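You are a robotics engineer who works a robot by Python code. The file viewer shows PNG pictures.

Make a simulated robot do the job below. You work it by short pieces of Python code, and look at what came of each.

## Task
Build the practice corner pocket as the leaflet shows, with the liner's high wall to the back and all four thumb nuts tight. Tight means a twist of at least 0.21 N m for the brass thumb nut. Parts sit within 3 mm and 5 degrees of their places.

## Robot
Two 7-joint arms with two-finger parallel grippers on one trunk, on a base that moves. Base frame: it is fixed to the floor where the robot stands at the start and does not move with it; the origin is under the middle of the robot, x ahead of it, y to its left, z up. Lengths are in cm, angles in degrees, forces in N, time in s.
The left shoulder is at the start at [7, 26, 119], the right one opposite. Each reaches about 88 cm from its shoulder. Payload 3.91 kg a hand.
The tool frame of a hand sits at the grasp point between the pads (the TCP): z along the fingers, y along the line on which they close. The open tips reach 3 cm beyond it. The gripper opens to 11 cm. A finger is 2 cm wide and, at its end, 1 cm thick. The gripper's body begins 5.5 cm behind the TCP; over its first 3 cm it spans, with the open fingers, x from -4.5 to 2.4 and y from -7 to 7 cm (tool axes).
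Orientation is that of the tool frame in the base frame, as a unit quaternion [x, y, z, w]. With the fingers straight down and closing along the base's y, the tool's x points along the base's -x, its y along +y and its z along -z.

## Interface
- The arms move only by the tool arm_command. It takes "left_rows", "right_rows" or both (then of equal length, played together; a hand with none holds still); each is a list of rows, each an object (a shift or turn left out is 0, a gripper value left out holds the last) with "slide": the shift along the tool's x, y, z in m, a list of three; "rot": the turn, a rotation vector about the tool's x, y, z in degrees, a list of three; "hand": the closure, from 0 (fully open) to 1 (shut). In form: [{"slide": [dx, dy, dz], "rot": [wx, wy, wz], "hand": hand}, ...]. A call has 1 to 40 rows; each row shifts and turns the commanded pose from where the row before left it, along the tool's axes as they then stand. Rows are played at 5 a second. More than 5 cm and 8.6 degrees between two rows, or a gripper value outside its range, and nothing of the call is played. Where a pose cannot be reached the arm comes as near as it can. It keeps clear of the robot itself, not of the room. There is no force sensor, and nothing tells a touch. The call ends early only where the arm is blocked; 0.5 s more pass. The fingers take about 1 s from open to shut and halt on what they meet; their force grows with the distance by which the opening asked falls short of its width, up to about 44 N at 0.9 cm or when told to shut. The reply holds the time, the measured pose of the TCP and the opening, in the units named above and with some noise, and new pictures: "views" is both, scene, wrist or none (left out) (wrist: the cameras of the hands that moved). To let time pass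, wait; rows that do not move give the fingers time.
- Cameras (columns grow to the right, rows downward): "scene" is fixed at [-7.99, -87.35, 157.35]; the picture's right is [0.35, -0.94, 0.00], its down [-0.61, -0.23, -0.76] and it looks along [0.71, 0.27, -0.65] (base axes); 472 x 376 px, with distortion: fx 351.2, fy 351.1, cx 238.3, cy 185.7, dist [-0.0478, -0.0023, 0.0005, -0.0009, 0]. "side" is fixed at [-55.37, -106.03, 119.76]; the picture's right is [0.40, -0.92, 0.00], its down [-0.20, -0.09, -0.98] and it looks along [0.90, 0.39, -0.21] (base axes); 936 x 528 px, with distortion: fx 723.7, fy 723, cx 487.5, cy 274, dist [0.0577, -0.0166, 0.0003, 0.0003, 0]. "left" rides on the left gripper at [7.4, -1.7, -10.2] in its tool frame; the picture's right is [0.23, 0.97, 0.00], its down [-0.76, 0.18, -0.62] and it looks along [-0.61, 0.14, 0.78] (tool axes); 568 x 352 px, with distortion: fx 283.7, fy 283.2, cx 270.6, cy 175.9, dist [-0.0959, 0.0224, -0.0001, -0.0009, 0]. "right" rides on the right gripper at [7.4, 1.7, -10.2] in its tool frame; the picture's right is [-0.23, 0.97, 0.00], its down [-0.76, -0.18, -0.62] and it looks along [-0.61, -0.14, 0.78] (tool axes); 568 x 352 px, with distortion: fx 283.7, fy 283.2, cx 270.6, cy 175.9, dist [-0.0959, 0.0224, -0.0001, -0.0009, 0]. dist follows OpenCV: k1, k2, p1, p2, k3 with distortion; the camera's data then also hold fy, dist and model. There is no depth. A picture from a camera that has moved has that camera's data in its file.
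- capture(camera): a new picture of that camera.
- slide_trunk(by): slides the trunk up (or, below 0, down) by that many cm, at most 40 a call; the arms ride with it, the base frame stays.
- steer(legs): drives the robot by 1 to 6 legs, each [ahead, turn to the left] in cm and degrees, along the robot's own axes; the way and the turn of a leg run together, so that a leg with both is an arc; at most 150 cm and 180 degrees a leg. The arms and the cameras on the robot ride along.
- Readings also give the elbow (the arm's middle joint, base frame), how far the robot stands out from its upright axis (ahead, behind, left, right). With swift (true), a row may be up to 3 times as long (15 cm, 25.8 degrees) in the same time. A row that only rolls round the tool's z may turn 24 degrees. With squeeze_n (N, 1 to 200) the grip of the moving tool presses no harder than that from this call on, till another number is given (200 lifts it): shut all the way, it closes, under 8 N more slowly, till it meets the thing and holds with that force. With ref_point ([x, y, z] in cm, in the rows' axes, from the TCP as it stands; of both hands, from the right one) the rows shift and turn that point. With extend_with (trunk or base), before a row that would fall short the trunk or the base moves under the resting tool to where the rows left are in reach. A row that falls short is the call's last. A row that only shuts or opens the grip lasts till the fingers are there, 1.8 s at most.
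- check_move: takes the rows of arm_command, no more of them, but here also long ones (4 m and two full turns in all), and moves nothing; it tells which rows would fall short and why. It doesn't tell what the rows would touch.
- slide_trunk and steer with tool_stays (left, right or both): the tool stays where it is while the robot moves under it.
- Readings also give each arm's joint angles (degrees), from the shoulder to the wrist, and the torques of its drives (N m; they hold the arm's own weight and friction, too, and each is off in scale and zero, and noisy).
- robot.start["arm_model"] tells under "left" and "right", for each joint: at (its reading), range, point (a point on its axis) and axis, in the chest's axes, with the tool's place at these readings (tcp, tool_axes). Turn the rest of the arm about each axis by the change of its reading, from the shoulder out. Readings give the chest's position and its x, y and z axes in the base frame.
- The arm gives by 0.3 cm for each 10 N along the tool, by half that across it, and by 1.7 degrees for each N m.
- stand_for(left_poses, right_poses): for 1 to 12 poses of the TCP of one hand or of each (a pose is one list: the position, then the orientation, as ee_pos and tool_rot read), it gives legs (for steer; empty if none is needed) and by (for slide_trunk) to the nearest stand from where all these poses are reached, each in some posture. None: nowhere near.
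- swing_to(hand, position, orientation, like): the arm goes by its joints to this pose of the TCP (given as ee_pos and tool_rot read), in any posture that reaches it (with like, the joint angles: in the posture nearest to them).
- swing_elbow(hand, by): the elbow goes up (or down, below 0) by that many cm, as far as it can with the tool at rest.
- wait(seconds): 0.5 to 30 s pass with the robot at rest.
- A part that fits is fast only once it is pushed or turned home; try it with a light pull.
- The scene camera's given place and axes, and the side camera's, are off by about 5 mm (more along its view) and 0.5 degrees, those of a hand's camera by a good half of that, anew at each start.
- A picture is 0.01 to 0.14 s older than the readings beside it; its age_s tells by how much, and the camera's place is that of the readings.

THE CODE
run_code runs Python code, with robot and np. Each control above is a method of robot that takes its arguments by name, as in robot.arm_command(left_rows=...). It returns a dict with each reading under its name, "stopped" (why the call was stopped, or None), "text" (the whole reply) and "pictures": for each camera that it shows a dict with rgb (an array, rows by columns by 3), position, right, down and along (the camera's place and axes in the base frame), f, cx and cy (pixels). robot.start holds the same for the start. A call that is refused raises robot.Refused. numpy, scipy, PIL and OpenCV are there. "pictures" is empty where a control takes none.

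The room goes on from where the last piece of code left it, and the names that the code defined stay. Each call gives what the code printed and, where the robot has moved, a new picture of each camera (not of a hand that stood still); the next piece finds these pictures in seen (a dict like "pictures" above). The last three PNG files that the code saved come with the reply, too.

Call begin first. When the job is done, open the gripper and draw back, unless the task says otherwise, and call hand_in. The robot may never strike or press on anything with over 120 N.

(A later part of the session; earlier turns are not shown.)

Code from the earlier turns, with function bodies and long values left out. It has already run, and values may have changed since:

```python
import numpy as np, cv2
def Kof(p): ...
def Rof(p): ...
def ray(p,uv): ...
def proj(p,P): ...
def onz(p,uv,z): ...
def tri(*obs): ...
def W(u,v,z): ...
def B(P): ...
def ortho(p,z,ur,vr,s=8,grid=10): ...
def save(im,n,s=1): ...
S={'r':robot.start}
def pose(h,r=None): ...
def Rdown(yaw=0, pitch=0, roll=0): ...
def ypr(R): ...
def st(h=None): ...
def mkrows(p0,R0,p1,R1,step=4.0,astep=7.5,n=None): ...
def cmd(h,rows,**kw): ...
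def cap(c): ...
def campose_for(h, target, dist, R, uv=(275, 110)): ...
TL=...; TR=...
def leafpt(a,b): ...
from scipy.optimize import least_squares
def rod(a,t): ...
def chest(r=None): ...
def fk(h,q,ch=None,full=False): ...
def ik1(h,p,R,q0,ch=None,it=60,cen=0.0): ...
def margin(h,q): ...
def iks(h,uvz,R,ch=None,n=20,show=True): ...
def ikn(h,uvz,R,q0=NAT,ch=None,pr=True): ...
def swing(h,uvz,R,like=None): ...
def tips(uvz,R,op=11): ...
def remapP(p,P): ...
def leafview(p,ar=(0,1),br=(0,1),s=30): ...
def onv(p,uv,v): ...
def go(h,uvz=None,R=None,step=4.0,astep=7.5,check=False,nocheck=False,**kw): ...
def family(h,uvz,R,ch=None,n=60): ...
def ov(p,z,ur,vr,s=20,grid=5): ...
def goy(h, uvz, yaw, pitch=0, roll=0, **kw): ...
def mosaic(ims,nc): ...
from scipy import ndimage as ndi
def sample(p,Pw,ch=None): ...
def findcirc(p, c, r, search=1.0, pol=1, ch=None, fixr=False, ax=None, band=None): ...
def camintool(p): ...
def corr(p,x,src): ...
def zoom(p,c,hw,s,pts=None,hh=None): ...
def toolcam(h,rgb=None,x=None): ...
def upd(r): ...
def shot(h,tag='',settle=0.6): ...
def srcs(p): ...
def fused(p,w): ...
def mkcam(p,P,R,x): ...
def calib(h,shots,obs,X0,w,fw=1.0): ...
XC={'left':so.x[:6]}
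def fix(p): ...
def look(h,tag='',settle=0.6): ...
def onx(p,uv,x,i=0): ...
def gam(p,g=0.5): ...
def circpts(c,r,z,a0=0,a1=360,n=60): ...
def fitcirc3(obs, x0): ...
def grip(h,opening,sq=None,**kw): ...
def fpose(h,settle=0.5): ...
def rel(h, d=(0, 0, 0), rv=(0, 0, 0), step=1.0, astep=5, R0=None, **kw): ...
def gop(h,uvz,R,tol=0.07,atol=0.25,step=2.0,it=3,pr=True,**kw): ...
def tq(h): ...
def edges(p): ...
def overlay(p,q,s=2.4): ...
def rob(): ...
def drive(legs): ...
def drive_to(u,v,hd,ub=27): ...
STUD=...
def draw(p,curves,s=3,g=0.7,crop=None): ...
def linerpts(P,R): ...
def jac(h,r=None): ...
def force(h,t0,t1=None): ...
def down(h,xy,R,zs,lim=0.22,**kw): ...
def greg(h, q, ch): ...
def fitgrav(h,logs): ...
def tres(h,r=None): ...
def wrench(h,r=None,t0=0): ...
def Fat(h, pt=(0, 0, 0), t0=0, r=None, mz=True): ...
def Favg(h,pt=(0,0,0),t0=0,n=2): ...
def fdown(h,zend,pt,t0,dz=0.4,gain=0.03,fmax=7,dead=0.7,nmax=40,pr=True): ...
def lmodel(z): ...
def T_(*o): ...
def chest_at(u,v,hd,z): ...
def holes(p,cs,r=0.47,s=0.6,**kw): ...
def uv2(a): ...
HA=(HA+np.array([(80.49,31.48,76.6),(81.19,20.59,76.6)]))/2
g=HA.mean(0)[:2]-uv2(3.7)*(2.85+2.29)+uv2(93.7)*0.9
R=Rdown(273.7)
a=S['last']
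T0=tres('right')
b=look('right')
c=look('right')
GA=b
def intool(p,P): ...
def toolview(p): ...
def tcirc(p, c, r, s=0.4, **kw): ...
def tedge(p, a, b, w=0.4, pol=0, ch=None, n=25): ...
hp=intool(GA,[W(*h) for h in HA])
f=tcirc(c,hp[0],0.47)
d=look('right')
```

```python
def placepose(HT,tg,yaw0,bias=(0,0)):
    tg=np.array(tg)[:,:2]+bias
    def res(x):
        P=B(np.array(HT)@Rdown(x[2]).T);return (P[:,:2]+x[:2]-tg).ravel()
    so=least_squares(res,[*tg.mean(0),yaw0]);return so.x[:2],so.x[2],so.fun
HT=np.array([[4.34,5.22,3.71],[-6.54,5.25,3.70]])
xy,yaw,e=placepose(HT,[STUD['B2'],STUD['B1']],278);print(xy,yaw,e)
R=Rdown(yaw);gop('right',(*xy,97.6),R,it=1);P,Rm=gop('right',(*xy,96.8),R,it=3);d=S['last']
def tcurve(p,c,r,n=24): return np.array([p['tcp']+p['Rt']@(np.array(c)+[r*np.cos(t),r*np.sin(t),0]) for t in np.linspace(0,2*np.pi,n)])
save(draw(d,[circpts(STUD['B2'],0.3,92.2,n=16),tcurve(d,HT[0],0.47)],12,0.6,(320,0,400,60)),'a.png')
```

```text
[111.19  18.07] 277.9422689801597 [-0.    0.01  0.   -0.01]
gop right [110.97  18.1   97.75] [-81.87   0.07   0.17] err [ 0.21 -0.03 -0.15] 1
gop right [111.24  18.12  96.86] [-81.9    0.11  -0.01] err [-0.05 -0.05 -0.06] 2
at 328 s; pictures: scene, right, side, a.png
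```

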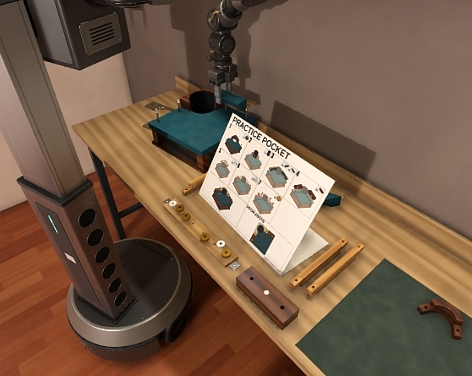

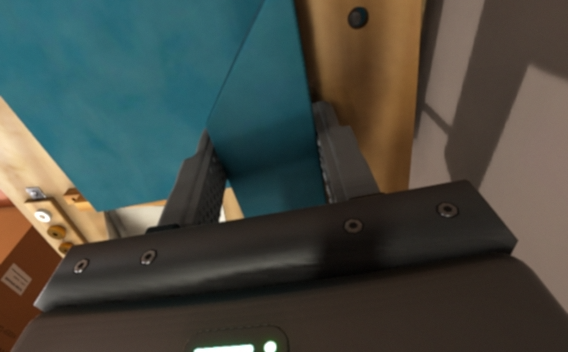

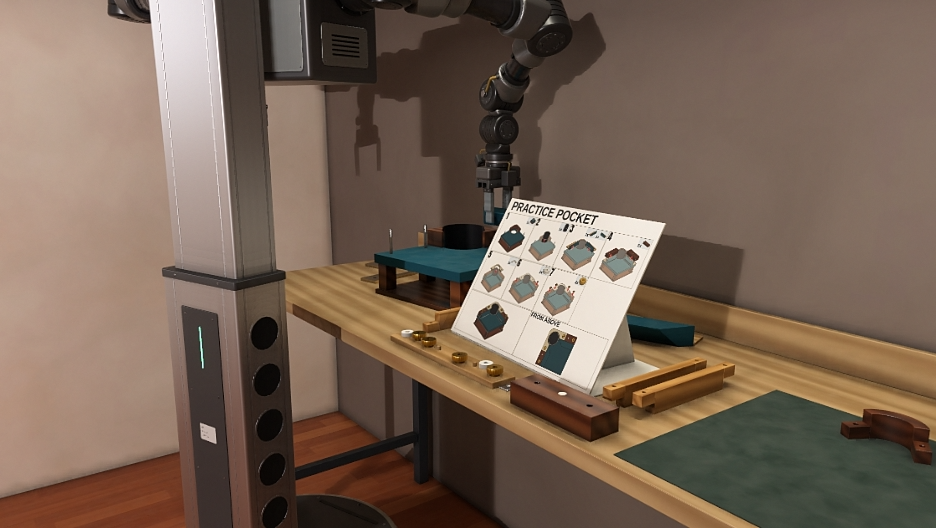

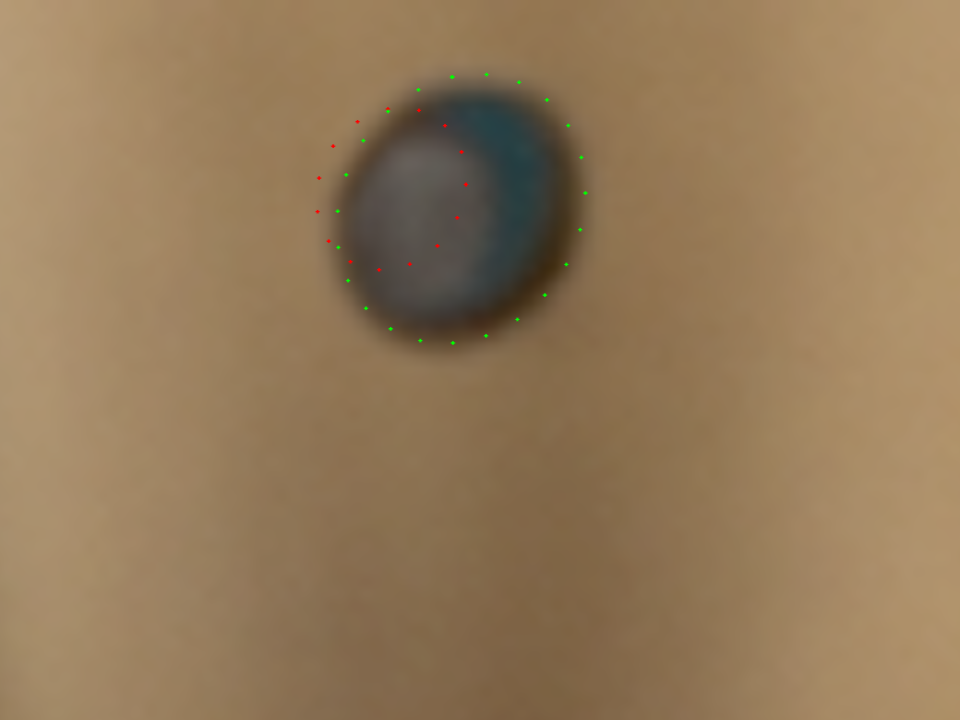

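```python
def tare(h,n=3): return np.mean([tres(h,upd(robot.wait(seconds=0.5))) for i in range(n)],0)
rel('right',(0.06,-0.07,0));T0=tare('right')
print(fdown('right',95.6,(0,5,4),T0,dz=0.25,fmax=4))
d=look('right');save(draw(d,[circpts(STUD['B2'],0.3,92.2,n=16),tcurve(d,HT[0],0.47)],12,0.6,(320,0,400,60)),'a.png')
```

```text
[111.34  18.09  96.8 ] [-81.87   0.07   0.09] F [ 0.08  0.05 -0.18 -0.  ]
[111.36  18.14  96.53] [-81.87   0.07   0.09] F [-0.15  0.09  0.21 -0.02]
[111.35  18.18  96.26] [-81.87   0.07   0.09] F [ 0.01  0.08 -0.12 -0.01]
[111.39  18.21  96.13] [-81.94  -0.15   0.38] F [ 0.43  0.76  3.84 -0.06]
[111.34  18.29  96.21] [-81.94  -0.08   0.89] F [-0.47 -0.34  9.45 -0.1 ]
contact
at 335 s; pictures: scene, right, side, a.png
```

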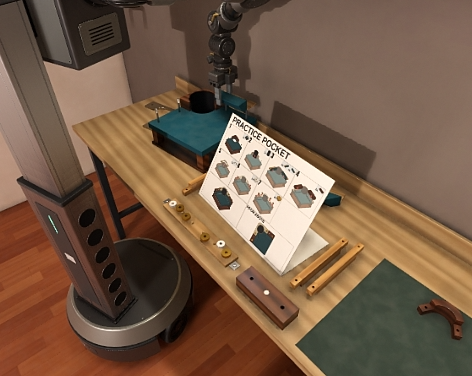

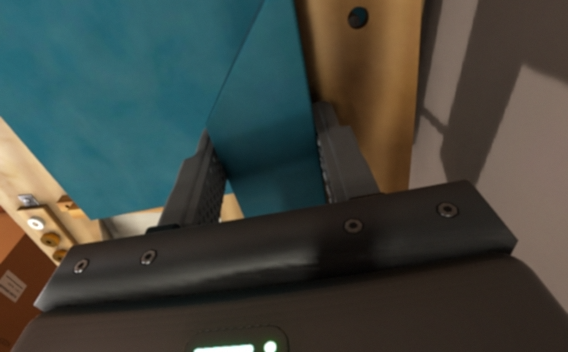

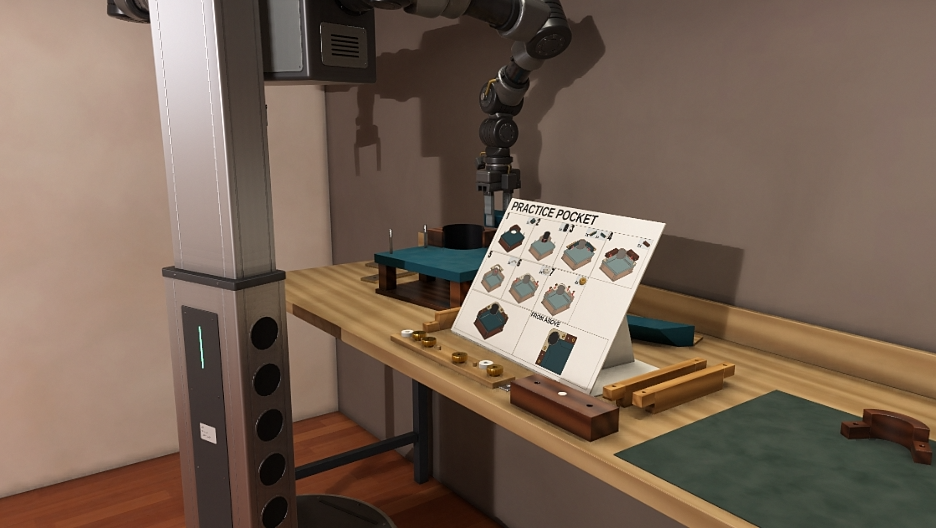

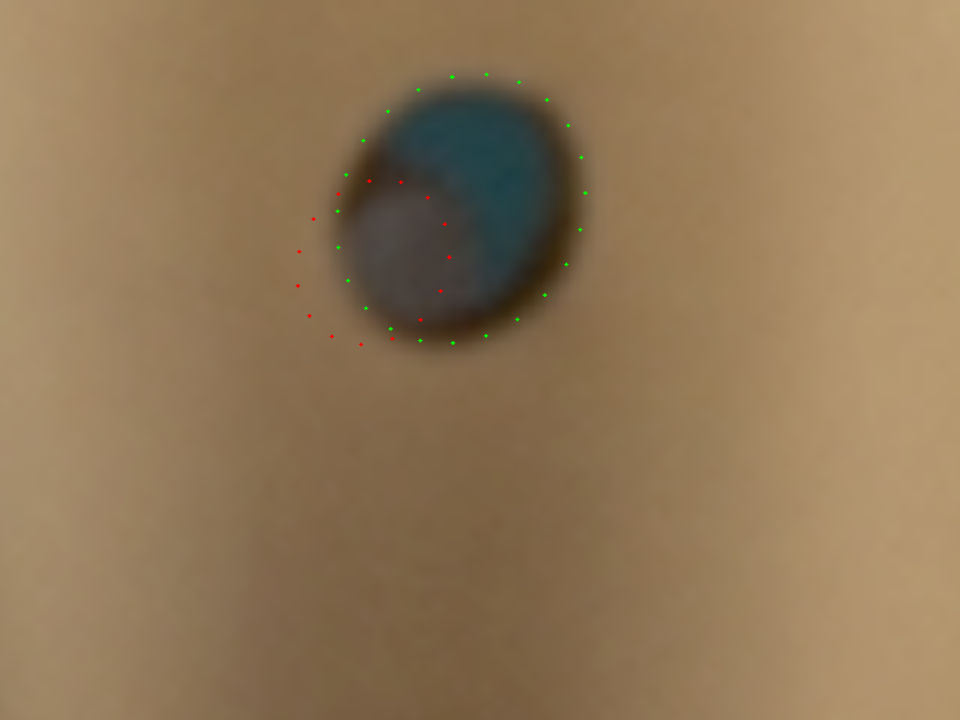

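```python
rel('right',(0,0,0.6));rel('right',(-0.06,-0.2,0));d=look('right');print(B(d['tcp']),ypr(d['Rt']),Fat('right',(0,5,4),T0))
def holeview(d,stud,ht,r=0.47,zs=92.2):
    c=proj(d,d['tcp']+d['Rt']@ht)[0];gap=(d['tcp']+d['Rt']@ht)[2]-zs
    im=draw(d,[circpts(stud,0.3,zs,n=16),tcurve(d,ht,r),tcurve(d,np.array(ht)+[0,0,gap],0.3,16)],14,0.5,(max(c[0]-22,0),max(c[1]-22,0),c[0]+22,c[1]+22));return im
save(holeview(d,STUD['B2'],HT[0]),'a.png')
```

```text
[111.45  18.    96.52] [-81.97   0.11  -0.02] [-0.02  0.02  0.33 -0.01]
at 337 s; pictures: scene, side, a.png
```

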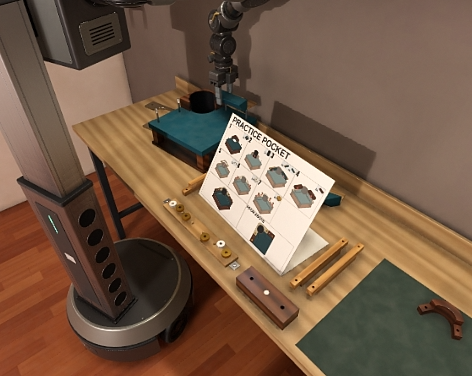

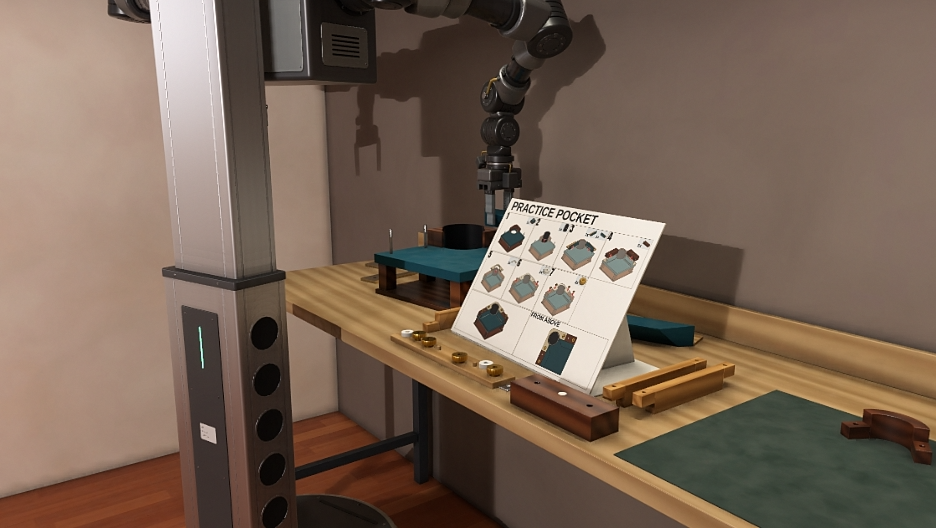

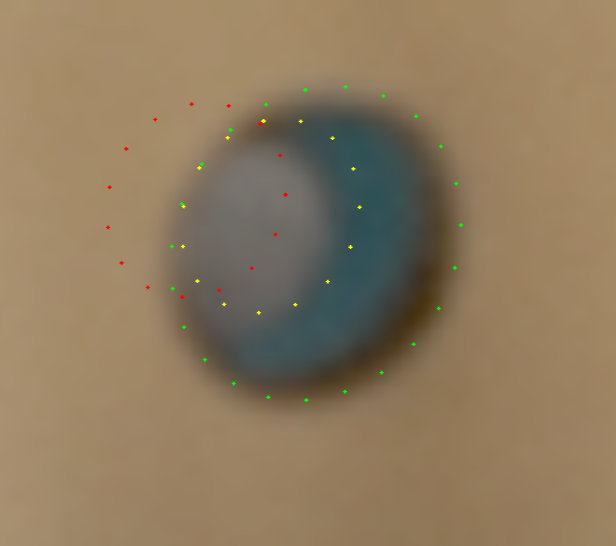

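```python
rel('right',(-0.1,-0.06,0))
res_=fdown('right',95.5,(0,5,4),T0,dz=0.25,fmax=4);print(res_)
d=look('right');save(holeview(d,STUD['B2'],HT[0]),'a.png')
```

```text
[111.34  17.79  96.41] [-81.94   0.09  -0.06] F [-0.16  0.02  0.74 -0.  ]
[111.35  17.95  96.2 ] [-81.94   0.09  -0.06] F [ 0.16  0.17 -0.77 -0.02]
[111.3   17.79  96.05] [-81.94   0.09  -0.06] F [ 0.2   0.02 -0.29 -0.02]
[111.32  17.85  95.82] [-82.1  -0.    0. ] F [ 1.33  0.3  -0.66  0.05]
[111.32  17.84  95.49] [-82.19   0.03  -0.16] F [ 0.23  0.04 -0.23  0.05]
end
at 343 s; pictures: scene, right, side, a.png
```

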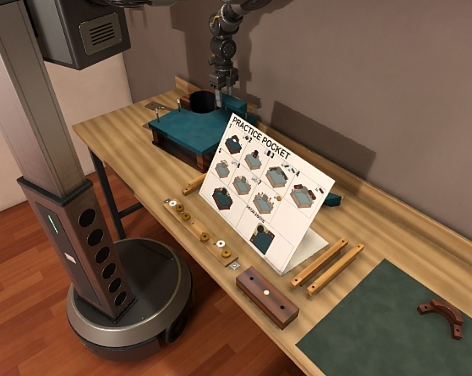

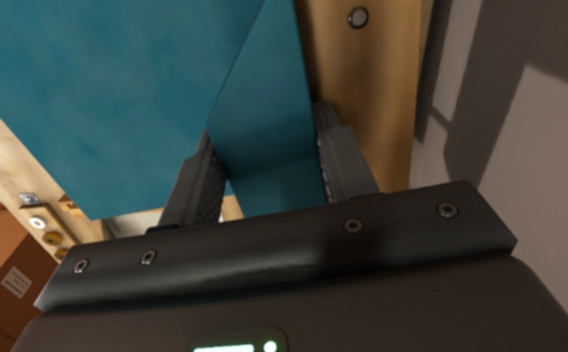

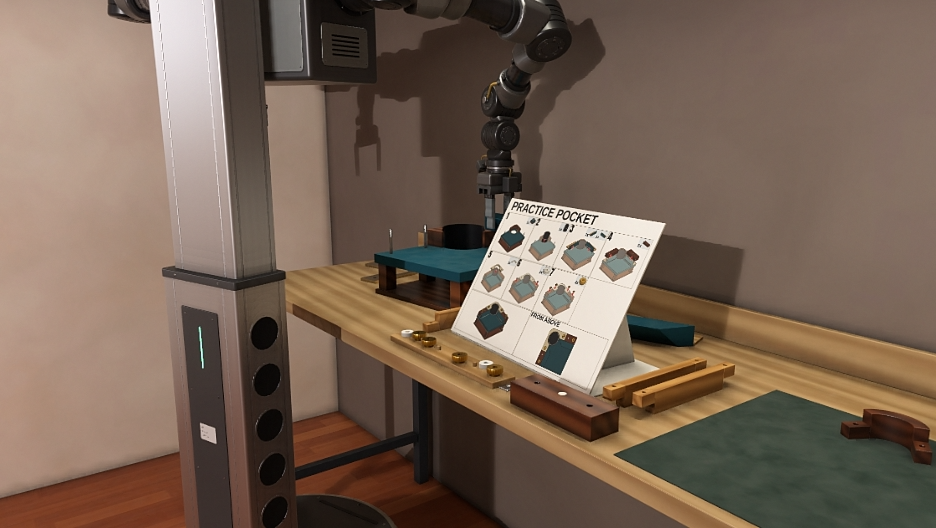

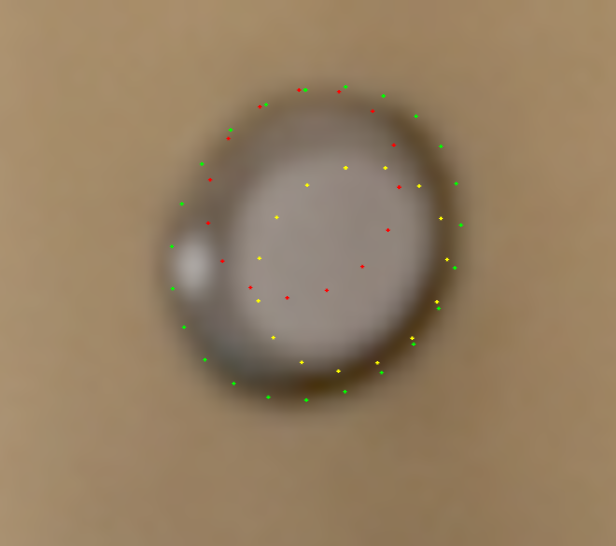

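```python
res_=fdown('right',90.9,(0,5,4),T0,dz=0.6,fmax=5);print(res_)
if res_=='end': print(fdown('right',89.9,(0,5,4),T0,dz=0.2,fmax=3.5))
d=look('right');print(B(d['tcp']),ypr(d['Rt']))
```

```text
[111.32  17.85  95.5 ] [-82.35   0.03  -0.16] F [-0.    0.04  0.21  0.01]
[111.25  17.86  94.75] [-82.1  -0.    0. ] F [ 0.89  0.08  0.4  -0.  ]
[111.38  17.88  94.2 ] [-82.35   0.19  -0.13] F [ 0.03 -0.84 -0.77  0.03]
[111.41  18.    93.56] [-82.19   0.09  -0.06] F [-0.86 -0.96  1.2   0.08]
[111.38  18.01  93.03] [-82.35   0.09  -0.06] F [-0.11 -0.37  0.06  0.06]
[111.42  17.87  92.53] [-82.19   0.12  -0.22] F [-0.38 -0.17  0.32  0.01]
[111.32  17.89  91.97] [-82.1   -0.16  -0.03] F [1.15 0.52 0.3  0.08]
[111.34  17.89  91.26] [-82.1  -0.    0. ] F [ 2.26 -0.47 -0.59  0.1 ]
[111.37  17.95  90.9 ] [-82.19  -0.     0.  ] F [ 0.35 -0.02  0.61  0.01]
end
[111.38  17.91  90.9 ] [-82.19  -0.     0.  ] F [0.24 0.33 0.24 0.04]
[111.37  17.87  90.7 ] [-81.94  -0.     0.  ] F [0.64 0.91 0.59 0.05]
[111.33  17.8   90.46] [-82.19  -0.     0.  ] F [0.13 0.13 0.37 0.04]
[111.4   17.88  90.18] [-82.35  -0.     0.  ] F [ 0.09  0.04 -0.56 -0.02]
[111.38  17.76  90.07] [-82.19  -0.16  -0.03] F [0.43 0.72 2.55 0.  ]
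[111.39  17.81  90.11] [-82.19  -0.25   0.03] F [-1.06  1.9   6.49  0.02]
contact
[111.4   17.83  90.14] [-82.19  -0.29   0.  ]
at 360 s; pictures: scene, right, side
```

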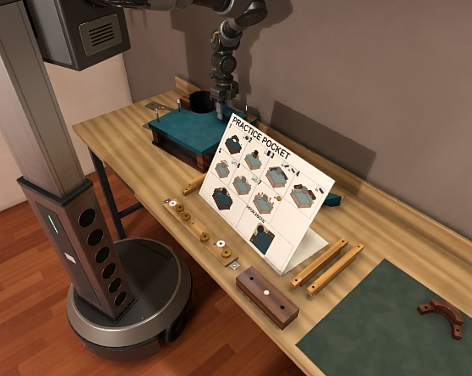

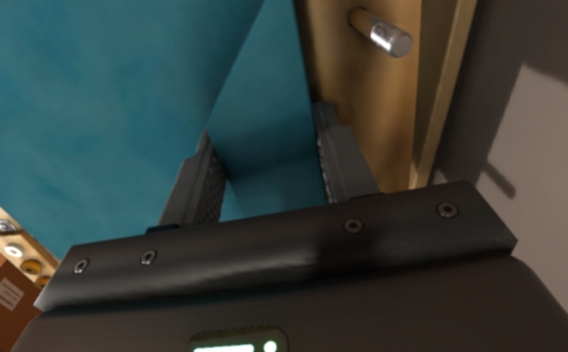

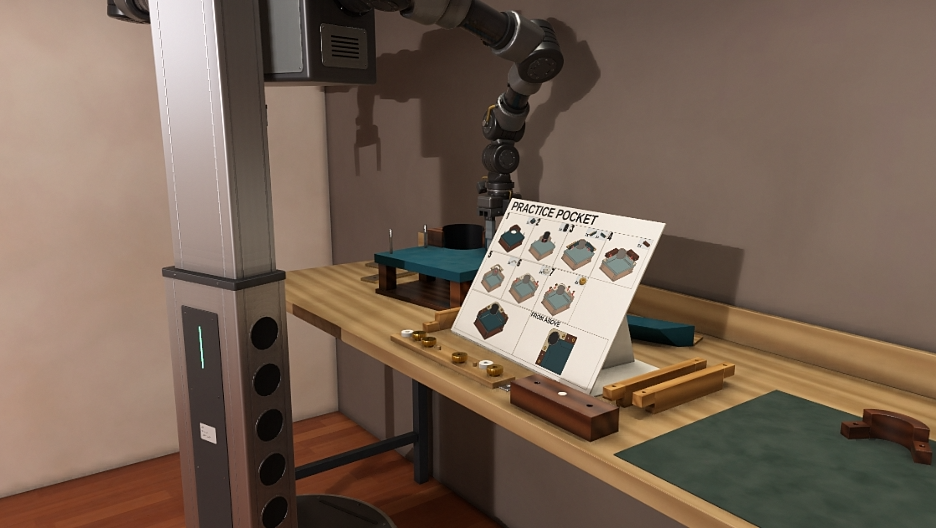

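```python
rel('right',(0,0,0.1));print(grip('right',6.2))
rel('right',(0,0,7),step=2);a=look('right')
goy('right',(110,22,100),278);print(grip('right',9));b=look('right')
goy('right',(109,20,99),330);c=look('right')
save(mosaic([ortho(gam(p,0.7),86.45,(104,122),(6,30),28,2) for p in (b,c)],2),'a.png')
ims=[]
for n in ('B2','B1'):
    for p in (a,b,c,d): ims.append(ortho(gam(p,0.7),92.15,(STUD[n][0]-1.2,STUD[n][0]+1.2),(STUD[n][1]-1.2,STUD[n][1]+1.2),120,0.5))
save(mosaic(ims,4),'b.png')
```

```text
6.19
8.97
at 369 s; pictures: scene, right, side, a.png, b.png
```

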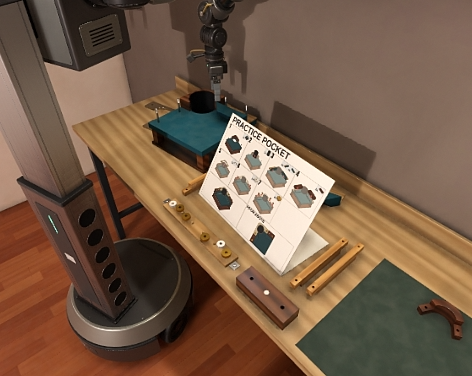

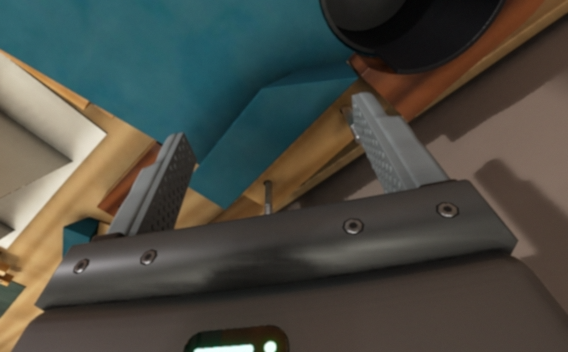

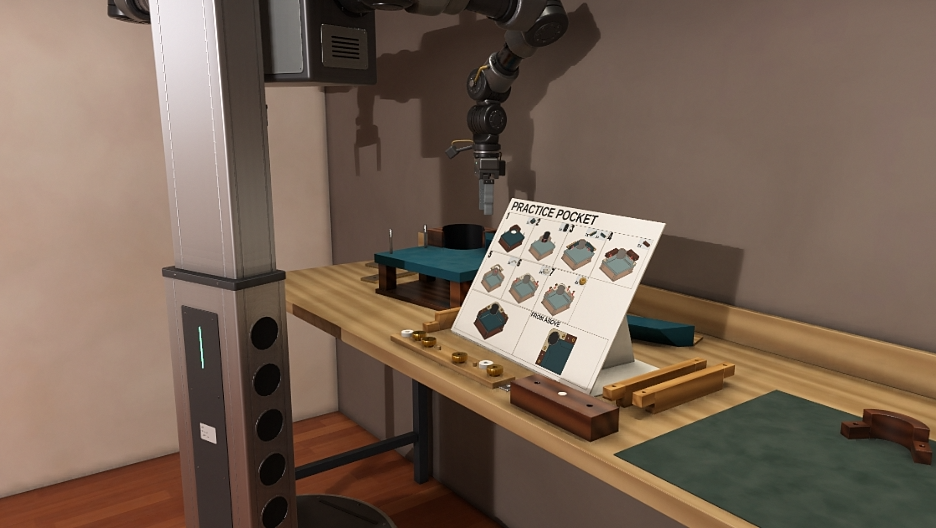

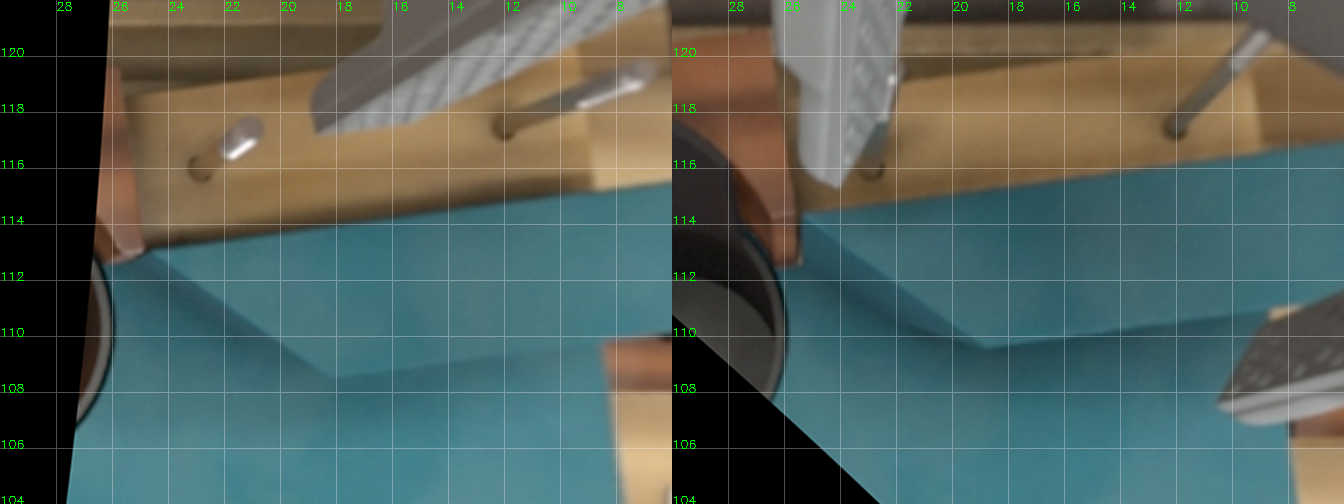

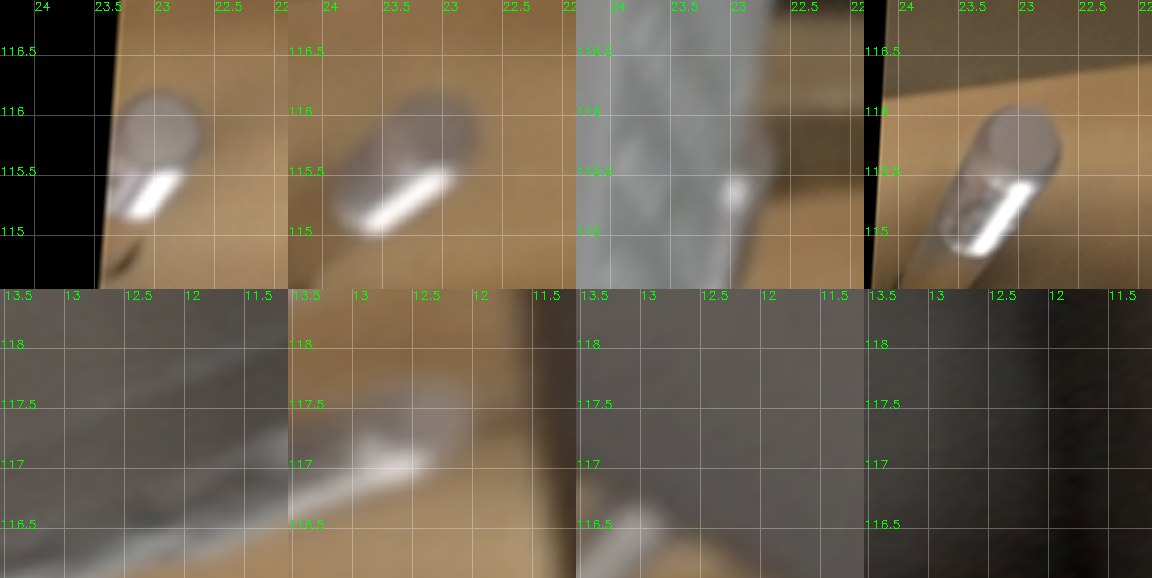

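```python
STUD['B2']=np.array([115.83,23.0]);STUD['B1']=np.array([117.35,12.26])
def armclear(h,q=None,ch=None):
    # least distance from the arm's centre line to the leaflet's top edge, and to the wall
    q=S['r'][h+'_joint angles'] if q is None else q;P,Rm,pts,axs=fk(h,q,ch,True)
    line=np.concatenate([np.linspace(a,b,12) for a,b in zip(list(pts[1:]),list(pts[2:])+[P-5.5*Rm[:,2]])])
    top=np.linspace(TL,TR,30);return round(float(np.linalg.norm(line[:,None]-top[None],axis=2).min()),1),round(float(123.3-B(line)[:,0].max()),1)
goy('right',(106,12,110),250);goy('right',(107,-12,122),180);print(armclear('right'))
for z in (143,130):
    ch=(chest()[0]*[1,1,0]+[0,0,z],chest()[1]);q,e=ikn('right',(110.3,-31.5,80.3),Rdown(109.5),S['r']['right_joint angles'],ch);print(armclear('right',q,ch))
goy('right',(109,-31,120),109.5);st()
```

```text
(26.1, 15.8)
right [ 35.  53. -82.  32. -43.  13. -19.] e0.00 m30 elb [ 94.35 -23.3  122.74]
(12.1, 13.0)
right [ 42.  75. -78.  69. -53.   1.  -7.] e0.00 m31 elb [ 91.35 -31.99 120.83]
(11.2, 13.0)
Traceback (most recent call last):
  File "code67", line 11, in <module>
    goy('right',(109,-31,120),109.5);st()
    ~~~^^^^^^^^^^^^^^^^^^^^^^^^^^^^^
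  File "code22", line 7, in goy
    r=go(h,p0+(uvz-p0)*i/n,Rdown(y0+(yaw-y0)*i/n,pitch,roll),**kw);YAW[h]=y0+(yaw-y0)*i/n
  File "code19", line 8, in go
    if 'short' in c: raise RuntimeError('go %s %s: '%(h,uvz)+c)
                     ^^^^^^^^^^^^^^^^^^^^^^^^^^^^^^^^^^^^^^^^^^
RuntimeError: go right [109. -31. 120.]: right hand would fall short: row 3, 4, 5, 6, 7, 10 (row 3: joint 3, 5 at its end (1 is at the shoulder); short by 0.5 cm and 2.0 degrees; another posture of the arm reaches the last pose; with extend_with the robot looks for a place from which the rows are in reach)
at 374 s; pictures: scene, right, side
```

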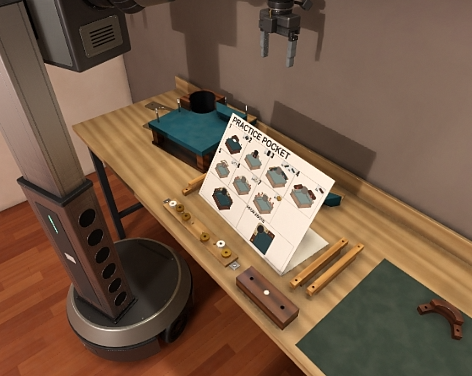

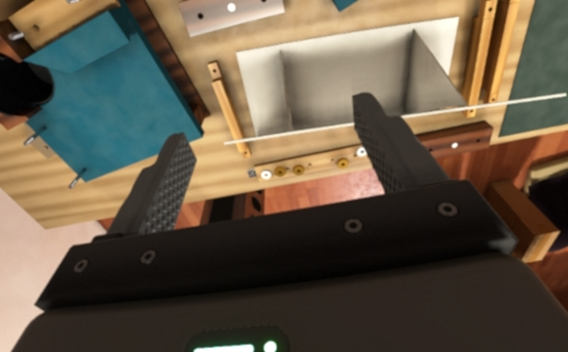

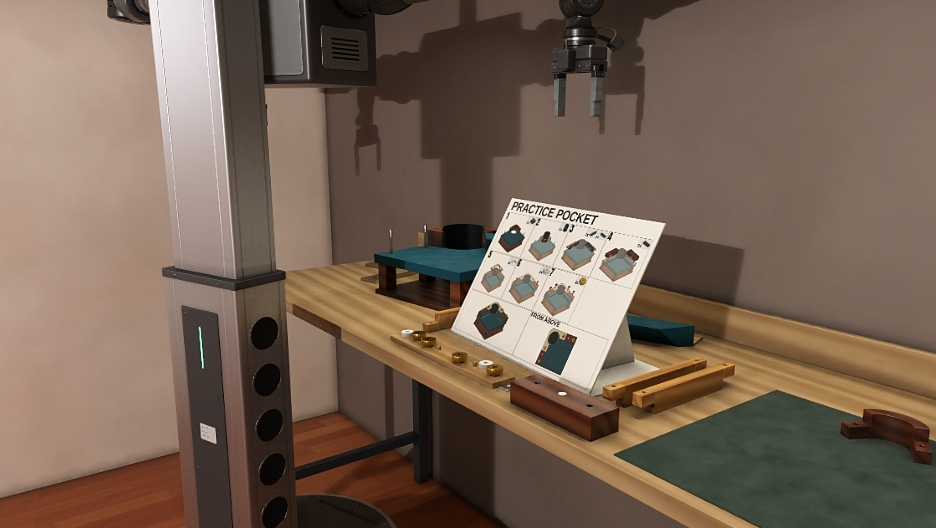

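```python
goy('right',(109,-14,110),160);goy('right',(110,-31,106),109.5);st('right');print(armclear('right'))
goy('right',(110.6,-32.5,97),109.5);print(armclear('right'))
goy('right',(110.9,-33.5,90),109.5);st('right');print(armclear('right'))
a=look('right');HB=holes(a,[(116.75,-34.15,76.6),(113.1,-23.85,76.6)])
save(ortho(a,76.6,(102,122),(-42,-18),40,1),'a.png')
```

```text
right uvz [110.17 -30.78 105.72] ypr [109.67   0.34  -0.14] open 8.97 q [100.6, 84.9, -125.9, 85.4, -64.7, 3.2, 0.5] elb [ 88.92 -34.46 141.96]
(15.7, 13.1)
(14.0, 12.6)
right uvz [110.8  -33.38  89.78] ypr [109.76  -0.07  -0.09] open 8.97 q [63.3, 68.8, -122.8, 61.7, -32.7, 14.7, 3.5] elb [ 95.2  -29.12 134.55]
(13.9, 12.6)
[([116.75, -34.12], np.float64(0.46)), ([113.12, -23.91], np.float64(0.44))]
at 380 s; pictures: scene, right, side, a.png
```

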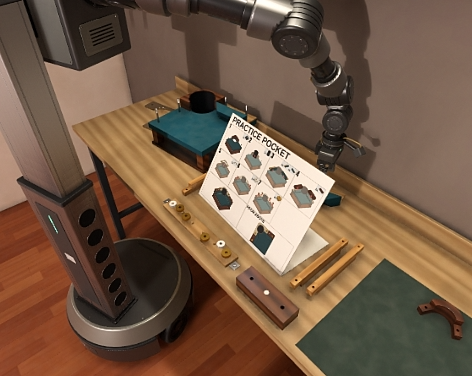

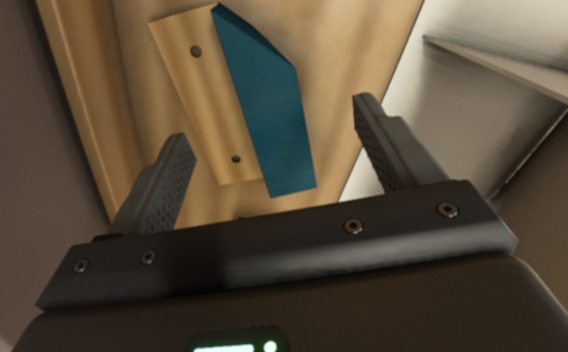

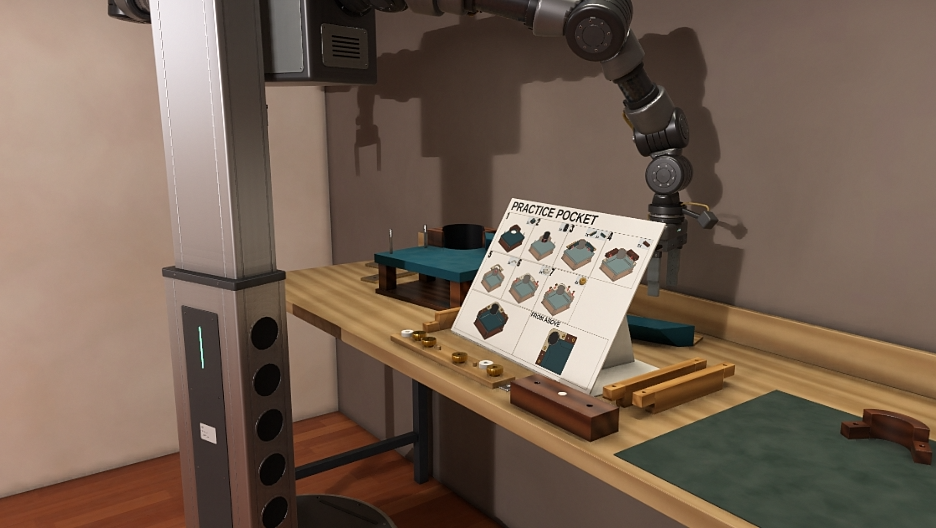

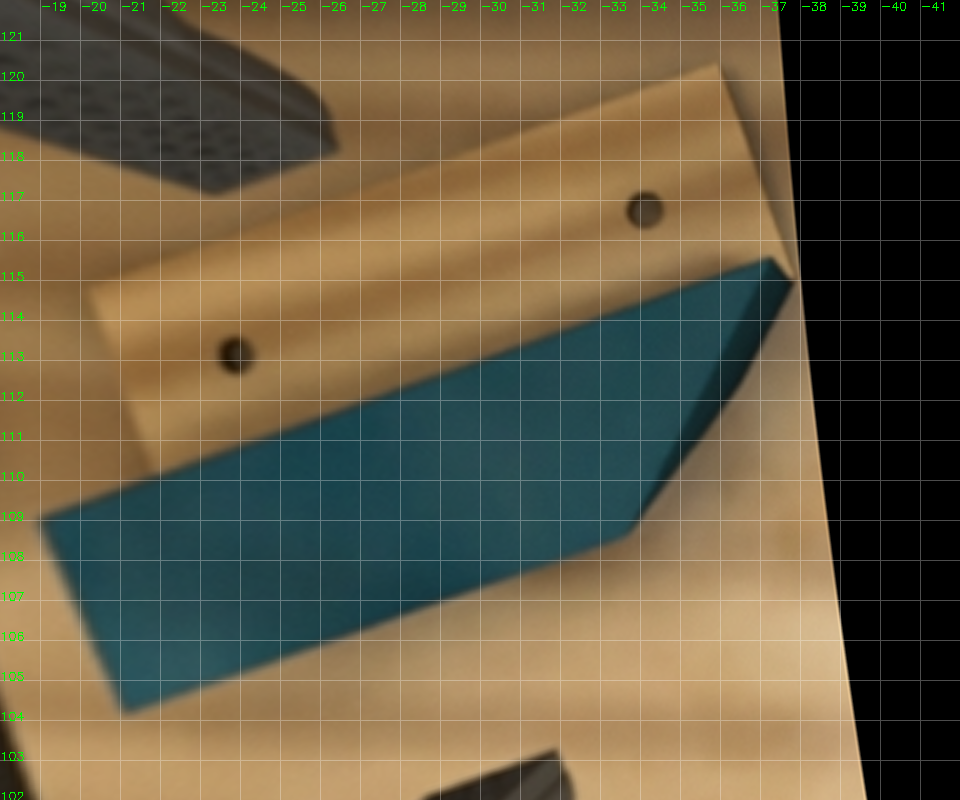

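```python
g=HB.mean(0)[:2]-uv2(19.57)*5.17+uv2(-70.43)*0.9;R=Rdown(109.57)
print(g,grip('right',7.0))
goy('right',(*g,93),109.57);upd(robot.slide_trunk(by=-6));print(armclear('right'))
gop('right',(*g,84),R,it=2);print(armclear('right'));gop('right',(*g,80.3),R,step=1.5,it=2);print(armclear('right'))
a=S['last'];T0=tres('right');print(grip('right',0,sq=35));b=look('right');print(Fat('right',t0=T0))
rel('right',(0,0,2),step=0.7);c=look('right');print(Fat('right',t0=T0))
save(overlay(b,c,4)[:880,400:1700],'b.png');GB=b
hp=intool(GB,[W(*h) for h in HB]);print(hp)
f=tcirc(c,hp[0],0.47);print(f['t'],f['r'])
print('flange edge',tedge(c,(5.5,-8.05,hp[0][2]),(-3,-8.05,hp[0][2])))
print('top back edge',tedge(c,(5,-2.33,0.13),(1.5,-2.33,0.13),ch=(1,0,0)))
```

```text
[110.36 -31.59] 6.96
(13.2, 13.3)
gop right [110.23 -31.61  84.  ] [109.85  -0.04  -0.24] err [ 0.13  0.02 -0.  ] 2
(13.4, 13.0)
gop right [110.5  -31.55  80.29] [109.84   0.13   0.51] err [-0.13 -0.04  0.01] 2
(12.6, 12.7)
4.68
[-0.95  0.88  1.1   0.06]
[-0.17 -0.3  -1.63  0.01]
[[ 4.65 -4.99  3.7 ]
 [-6.19 -5.03  3.72]]
[ 4.4  -5.23  3.7 ] 0.46760611575693406
flange edge (array([0.05, 0.02]), np.float64(-0.2259826732653858), np.float64(0.006118220496566115))
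top back edge (array([-0.07, -0.05]), np.float64(0.34443230240707295), np.float64(0.008596097154690521))
at 393 s; pictures: scene, right, left, side, b.png
```

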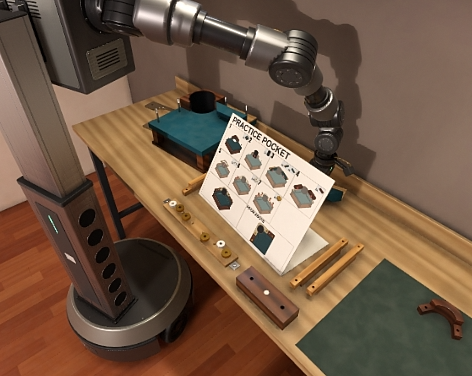

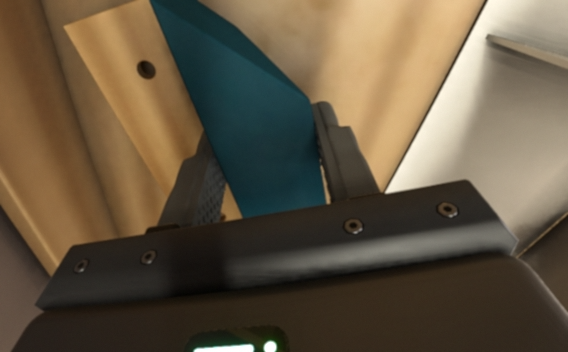

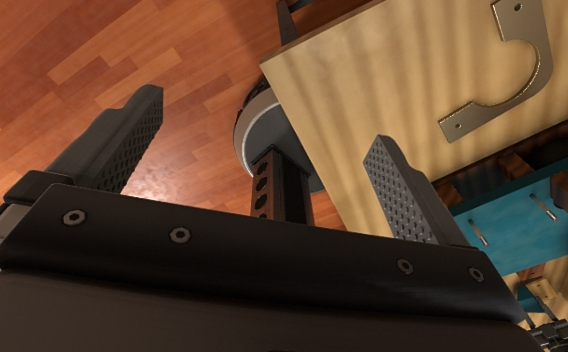

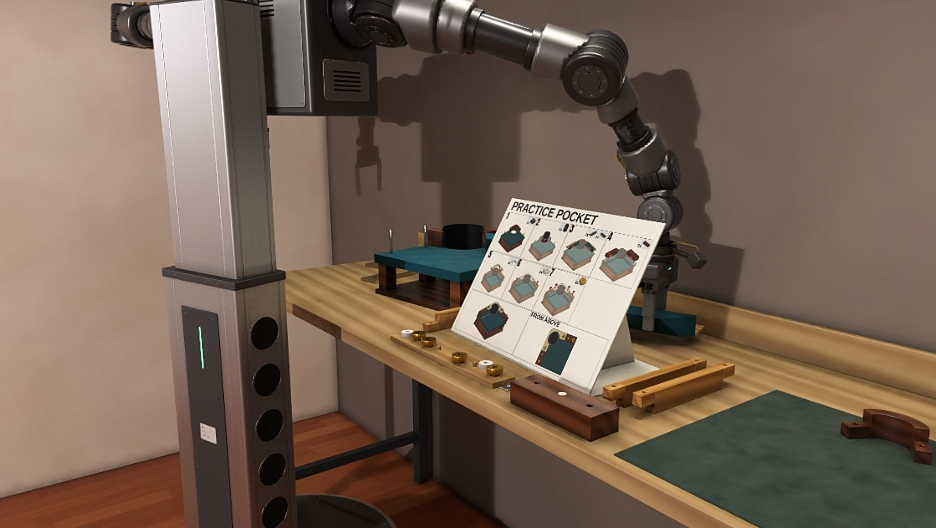

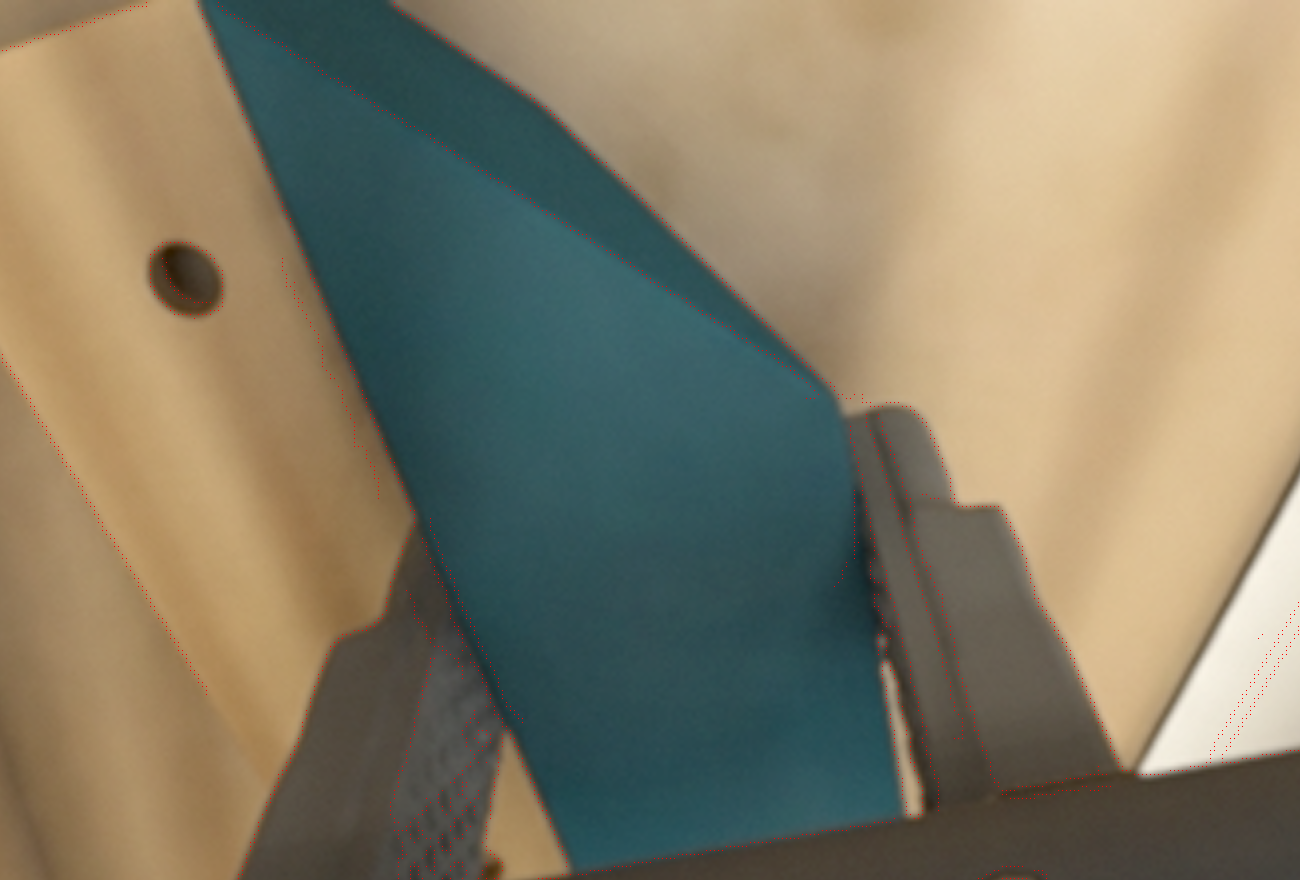

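```python
HT=np.array([[4.40,-5.23,3.70],[-6.48,-5.22,3.70]])
goy('right',(109.2,-31.6,100),109.57,step=3);upd(robot.slide_trunk(by=6));
goy('right',(109,-25,110),109.57,step=3);goy('right',(107,2,110),115,step=3);print(armclear('right'))
goy('right',(99,20,104),150,step=3,astep=6);goy('right',(96.5,23,99),188.1,step=3,astep=6);st('right')
d=look('right')
ims=[ortho(gam(d,0.7),92.15,(STUD[n][0]-1.2,STUD[n][0]+1.2),(STUD[n][1]-1.2,STUD[n][1]+1.2),150,0.5) for n in('L2','L1')]
save(mosaic(ims,2),'a.png')
xy,yaw,e=placepose(HT,[STUD['L2'],STUD['L1']],188);print(xy,yaw,e)
```

```text
(15.9, 15.1)
right uvz [96.36 23.06 98.92] ypr [-172.09    0.15   -0.2 ] open 4.68 q [81.2, 13.6, -118.1, 111.2, -64.0, -18.6, 16.7] elb [107.58   4.95 135.89]
[96.88 28.74] 188.11481573782962 [ 0.02  0.   -0.02 -0.  ]
at 405 s; pictures: scene, right, left, side, a.png
```

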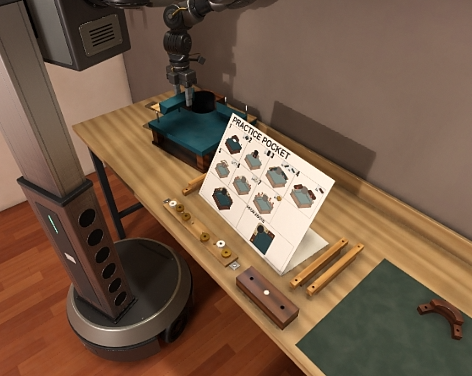

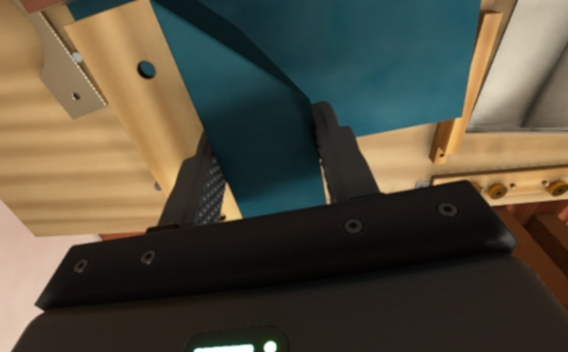

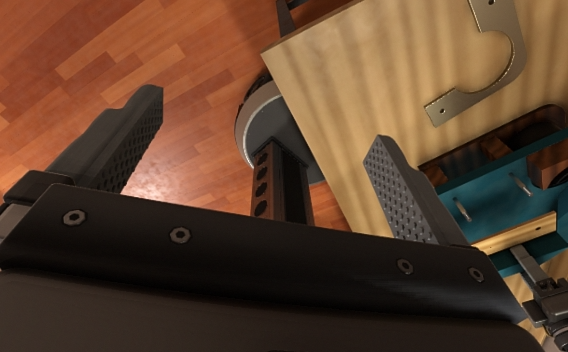

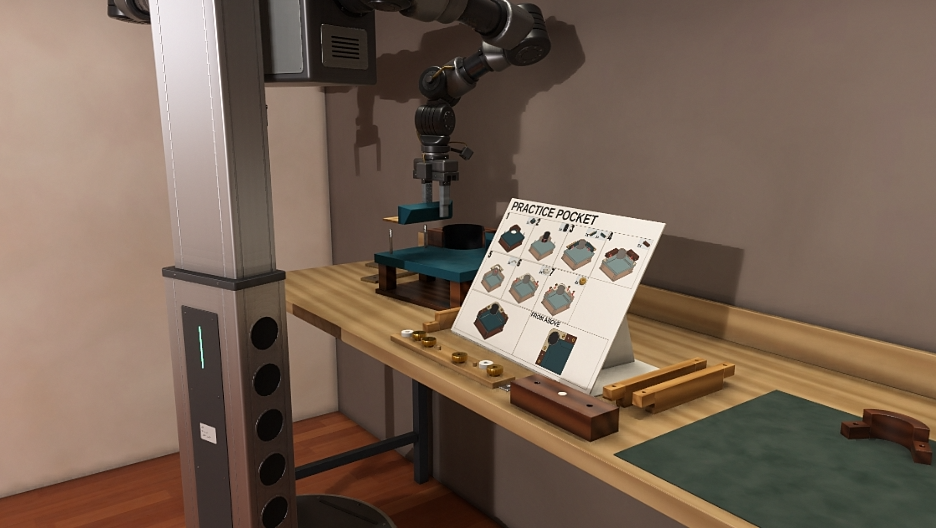

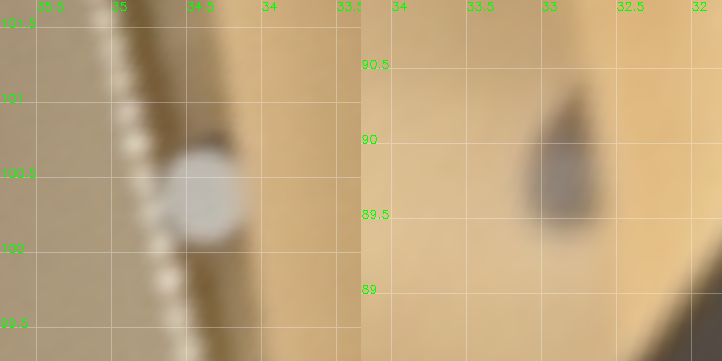

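```python
R=Rdown(yaw);gop('right',(*xy,97.6),R,it=1);P,Rm=gop('right',(*xy,96.6),R,it=3);d=S['last']
save(holeview(d,STUD['L2'],HT[0],zs=92.15),'a.png');T0=tare('right')
```

```text
gop right [97.06 28.76 97.44] [-172.      0.09   -0.2 ] err [-0.17 -0.02  0.16] 1
gop right [96.95 28.73 96.74] [-172.05    0.     -0.05] err [-0.06  0.01 -0.14] 3
at 412 s; pictures: scene, right, side, a.png
```

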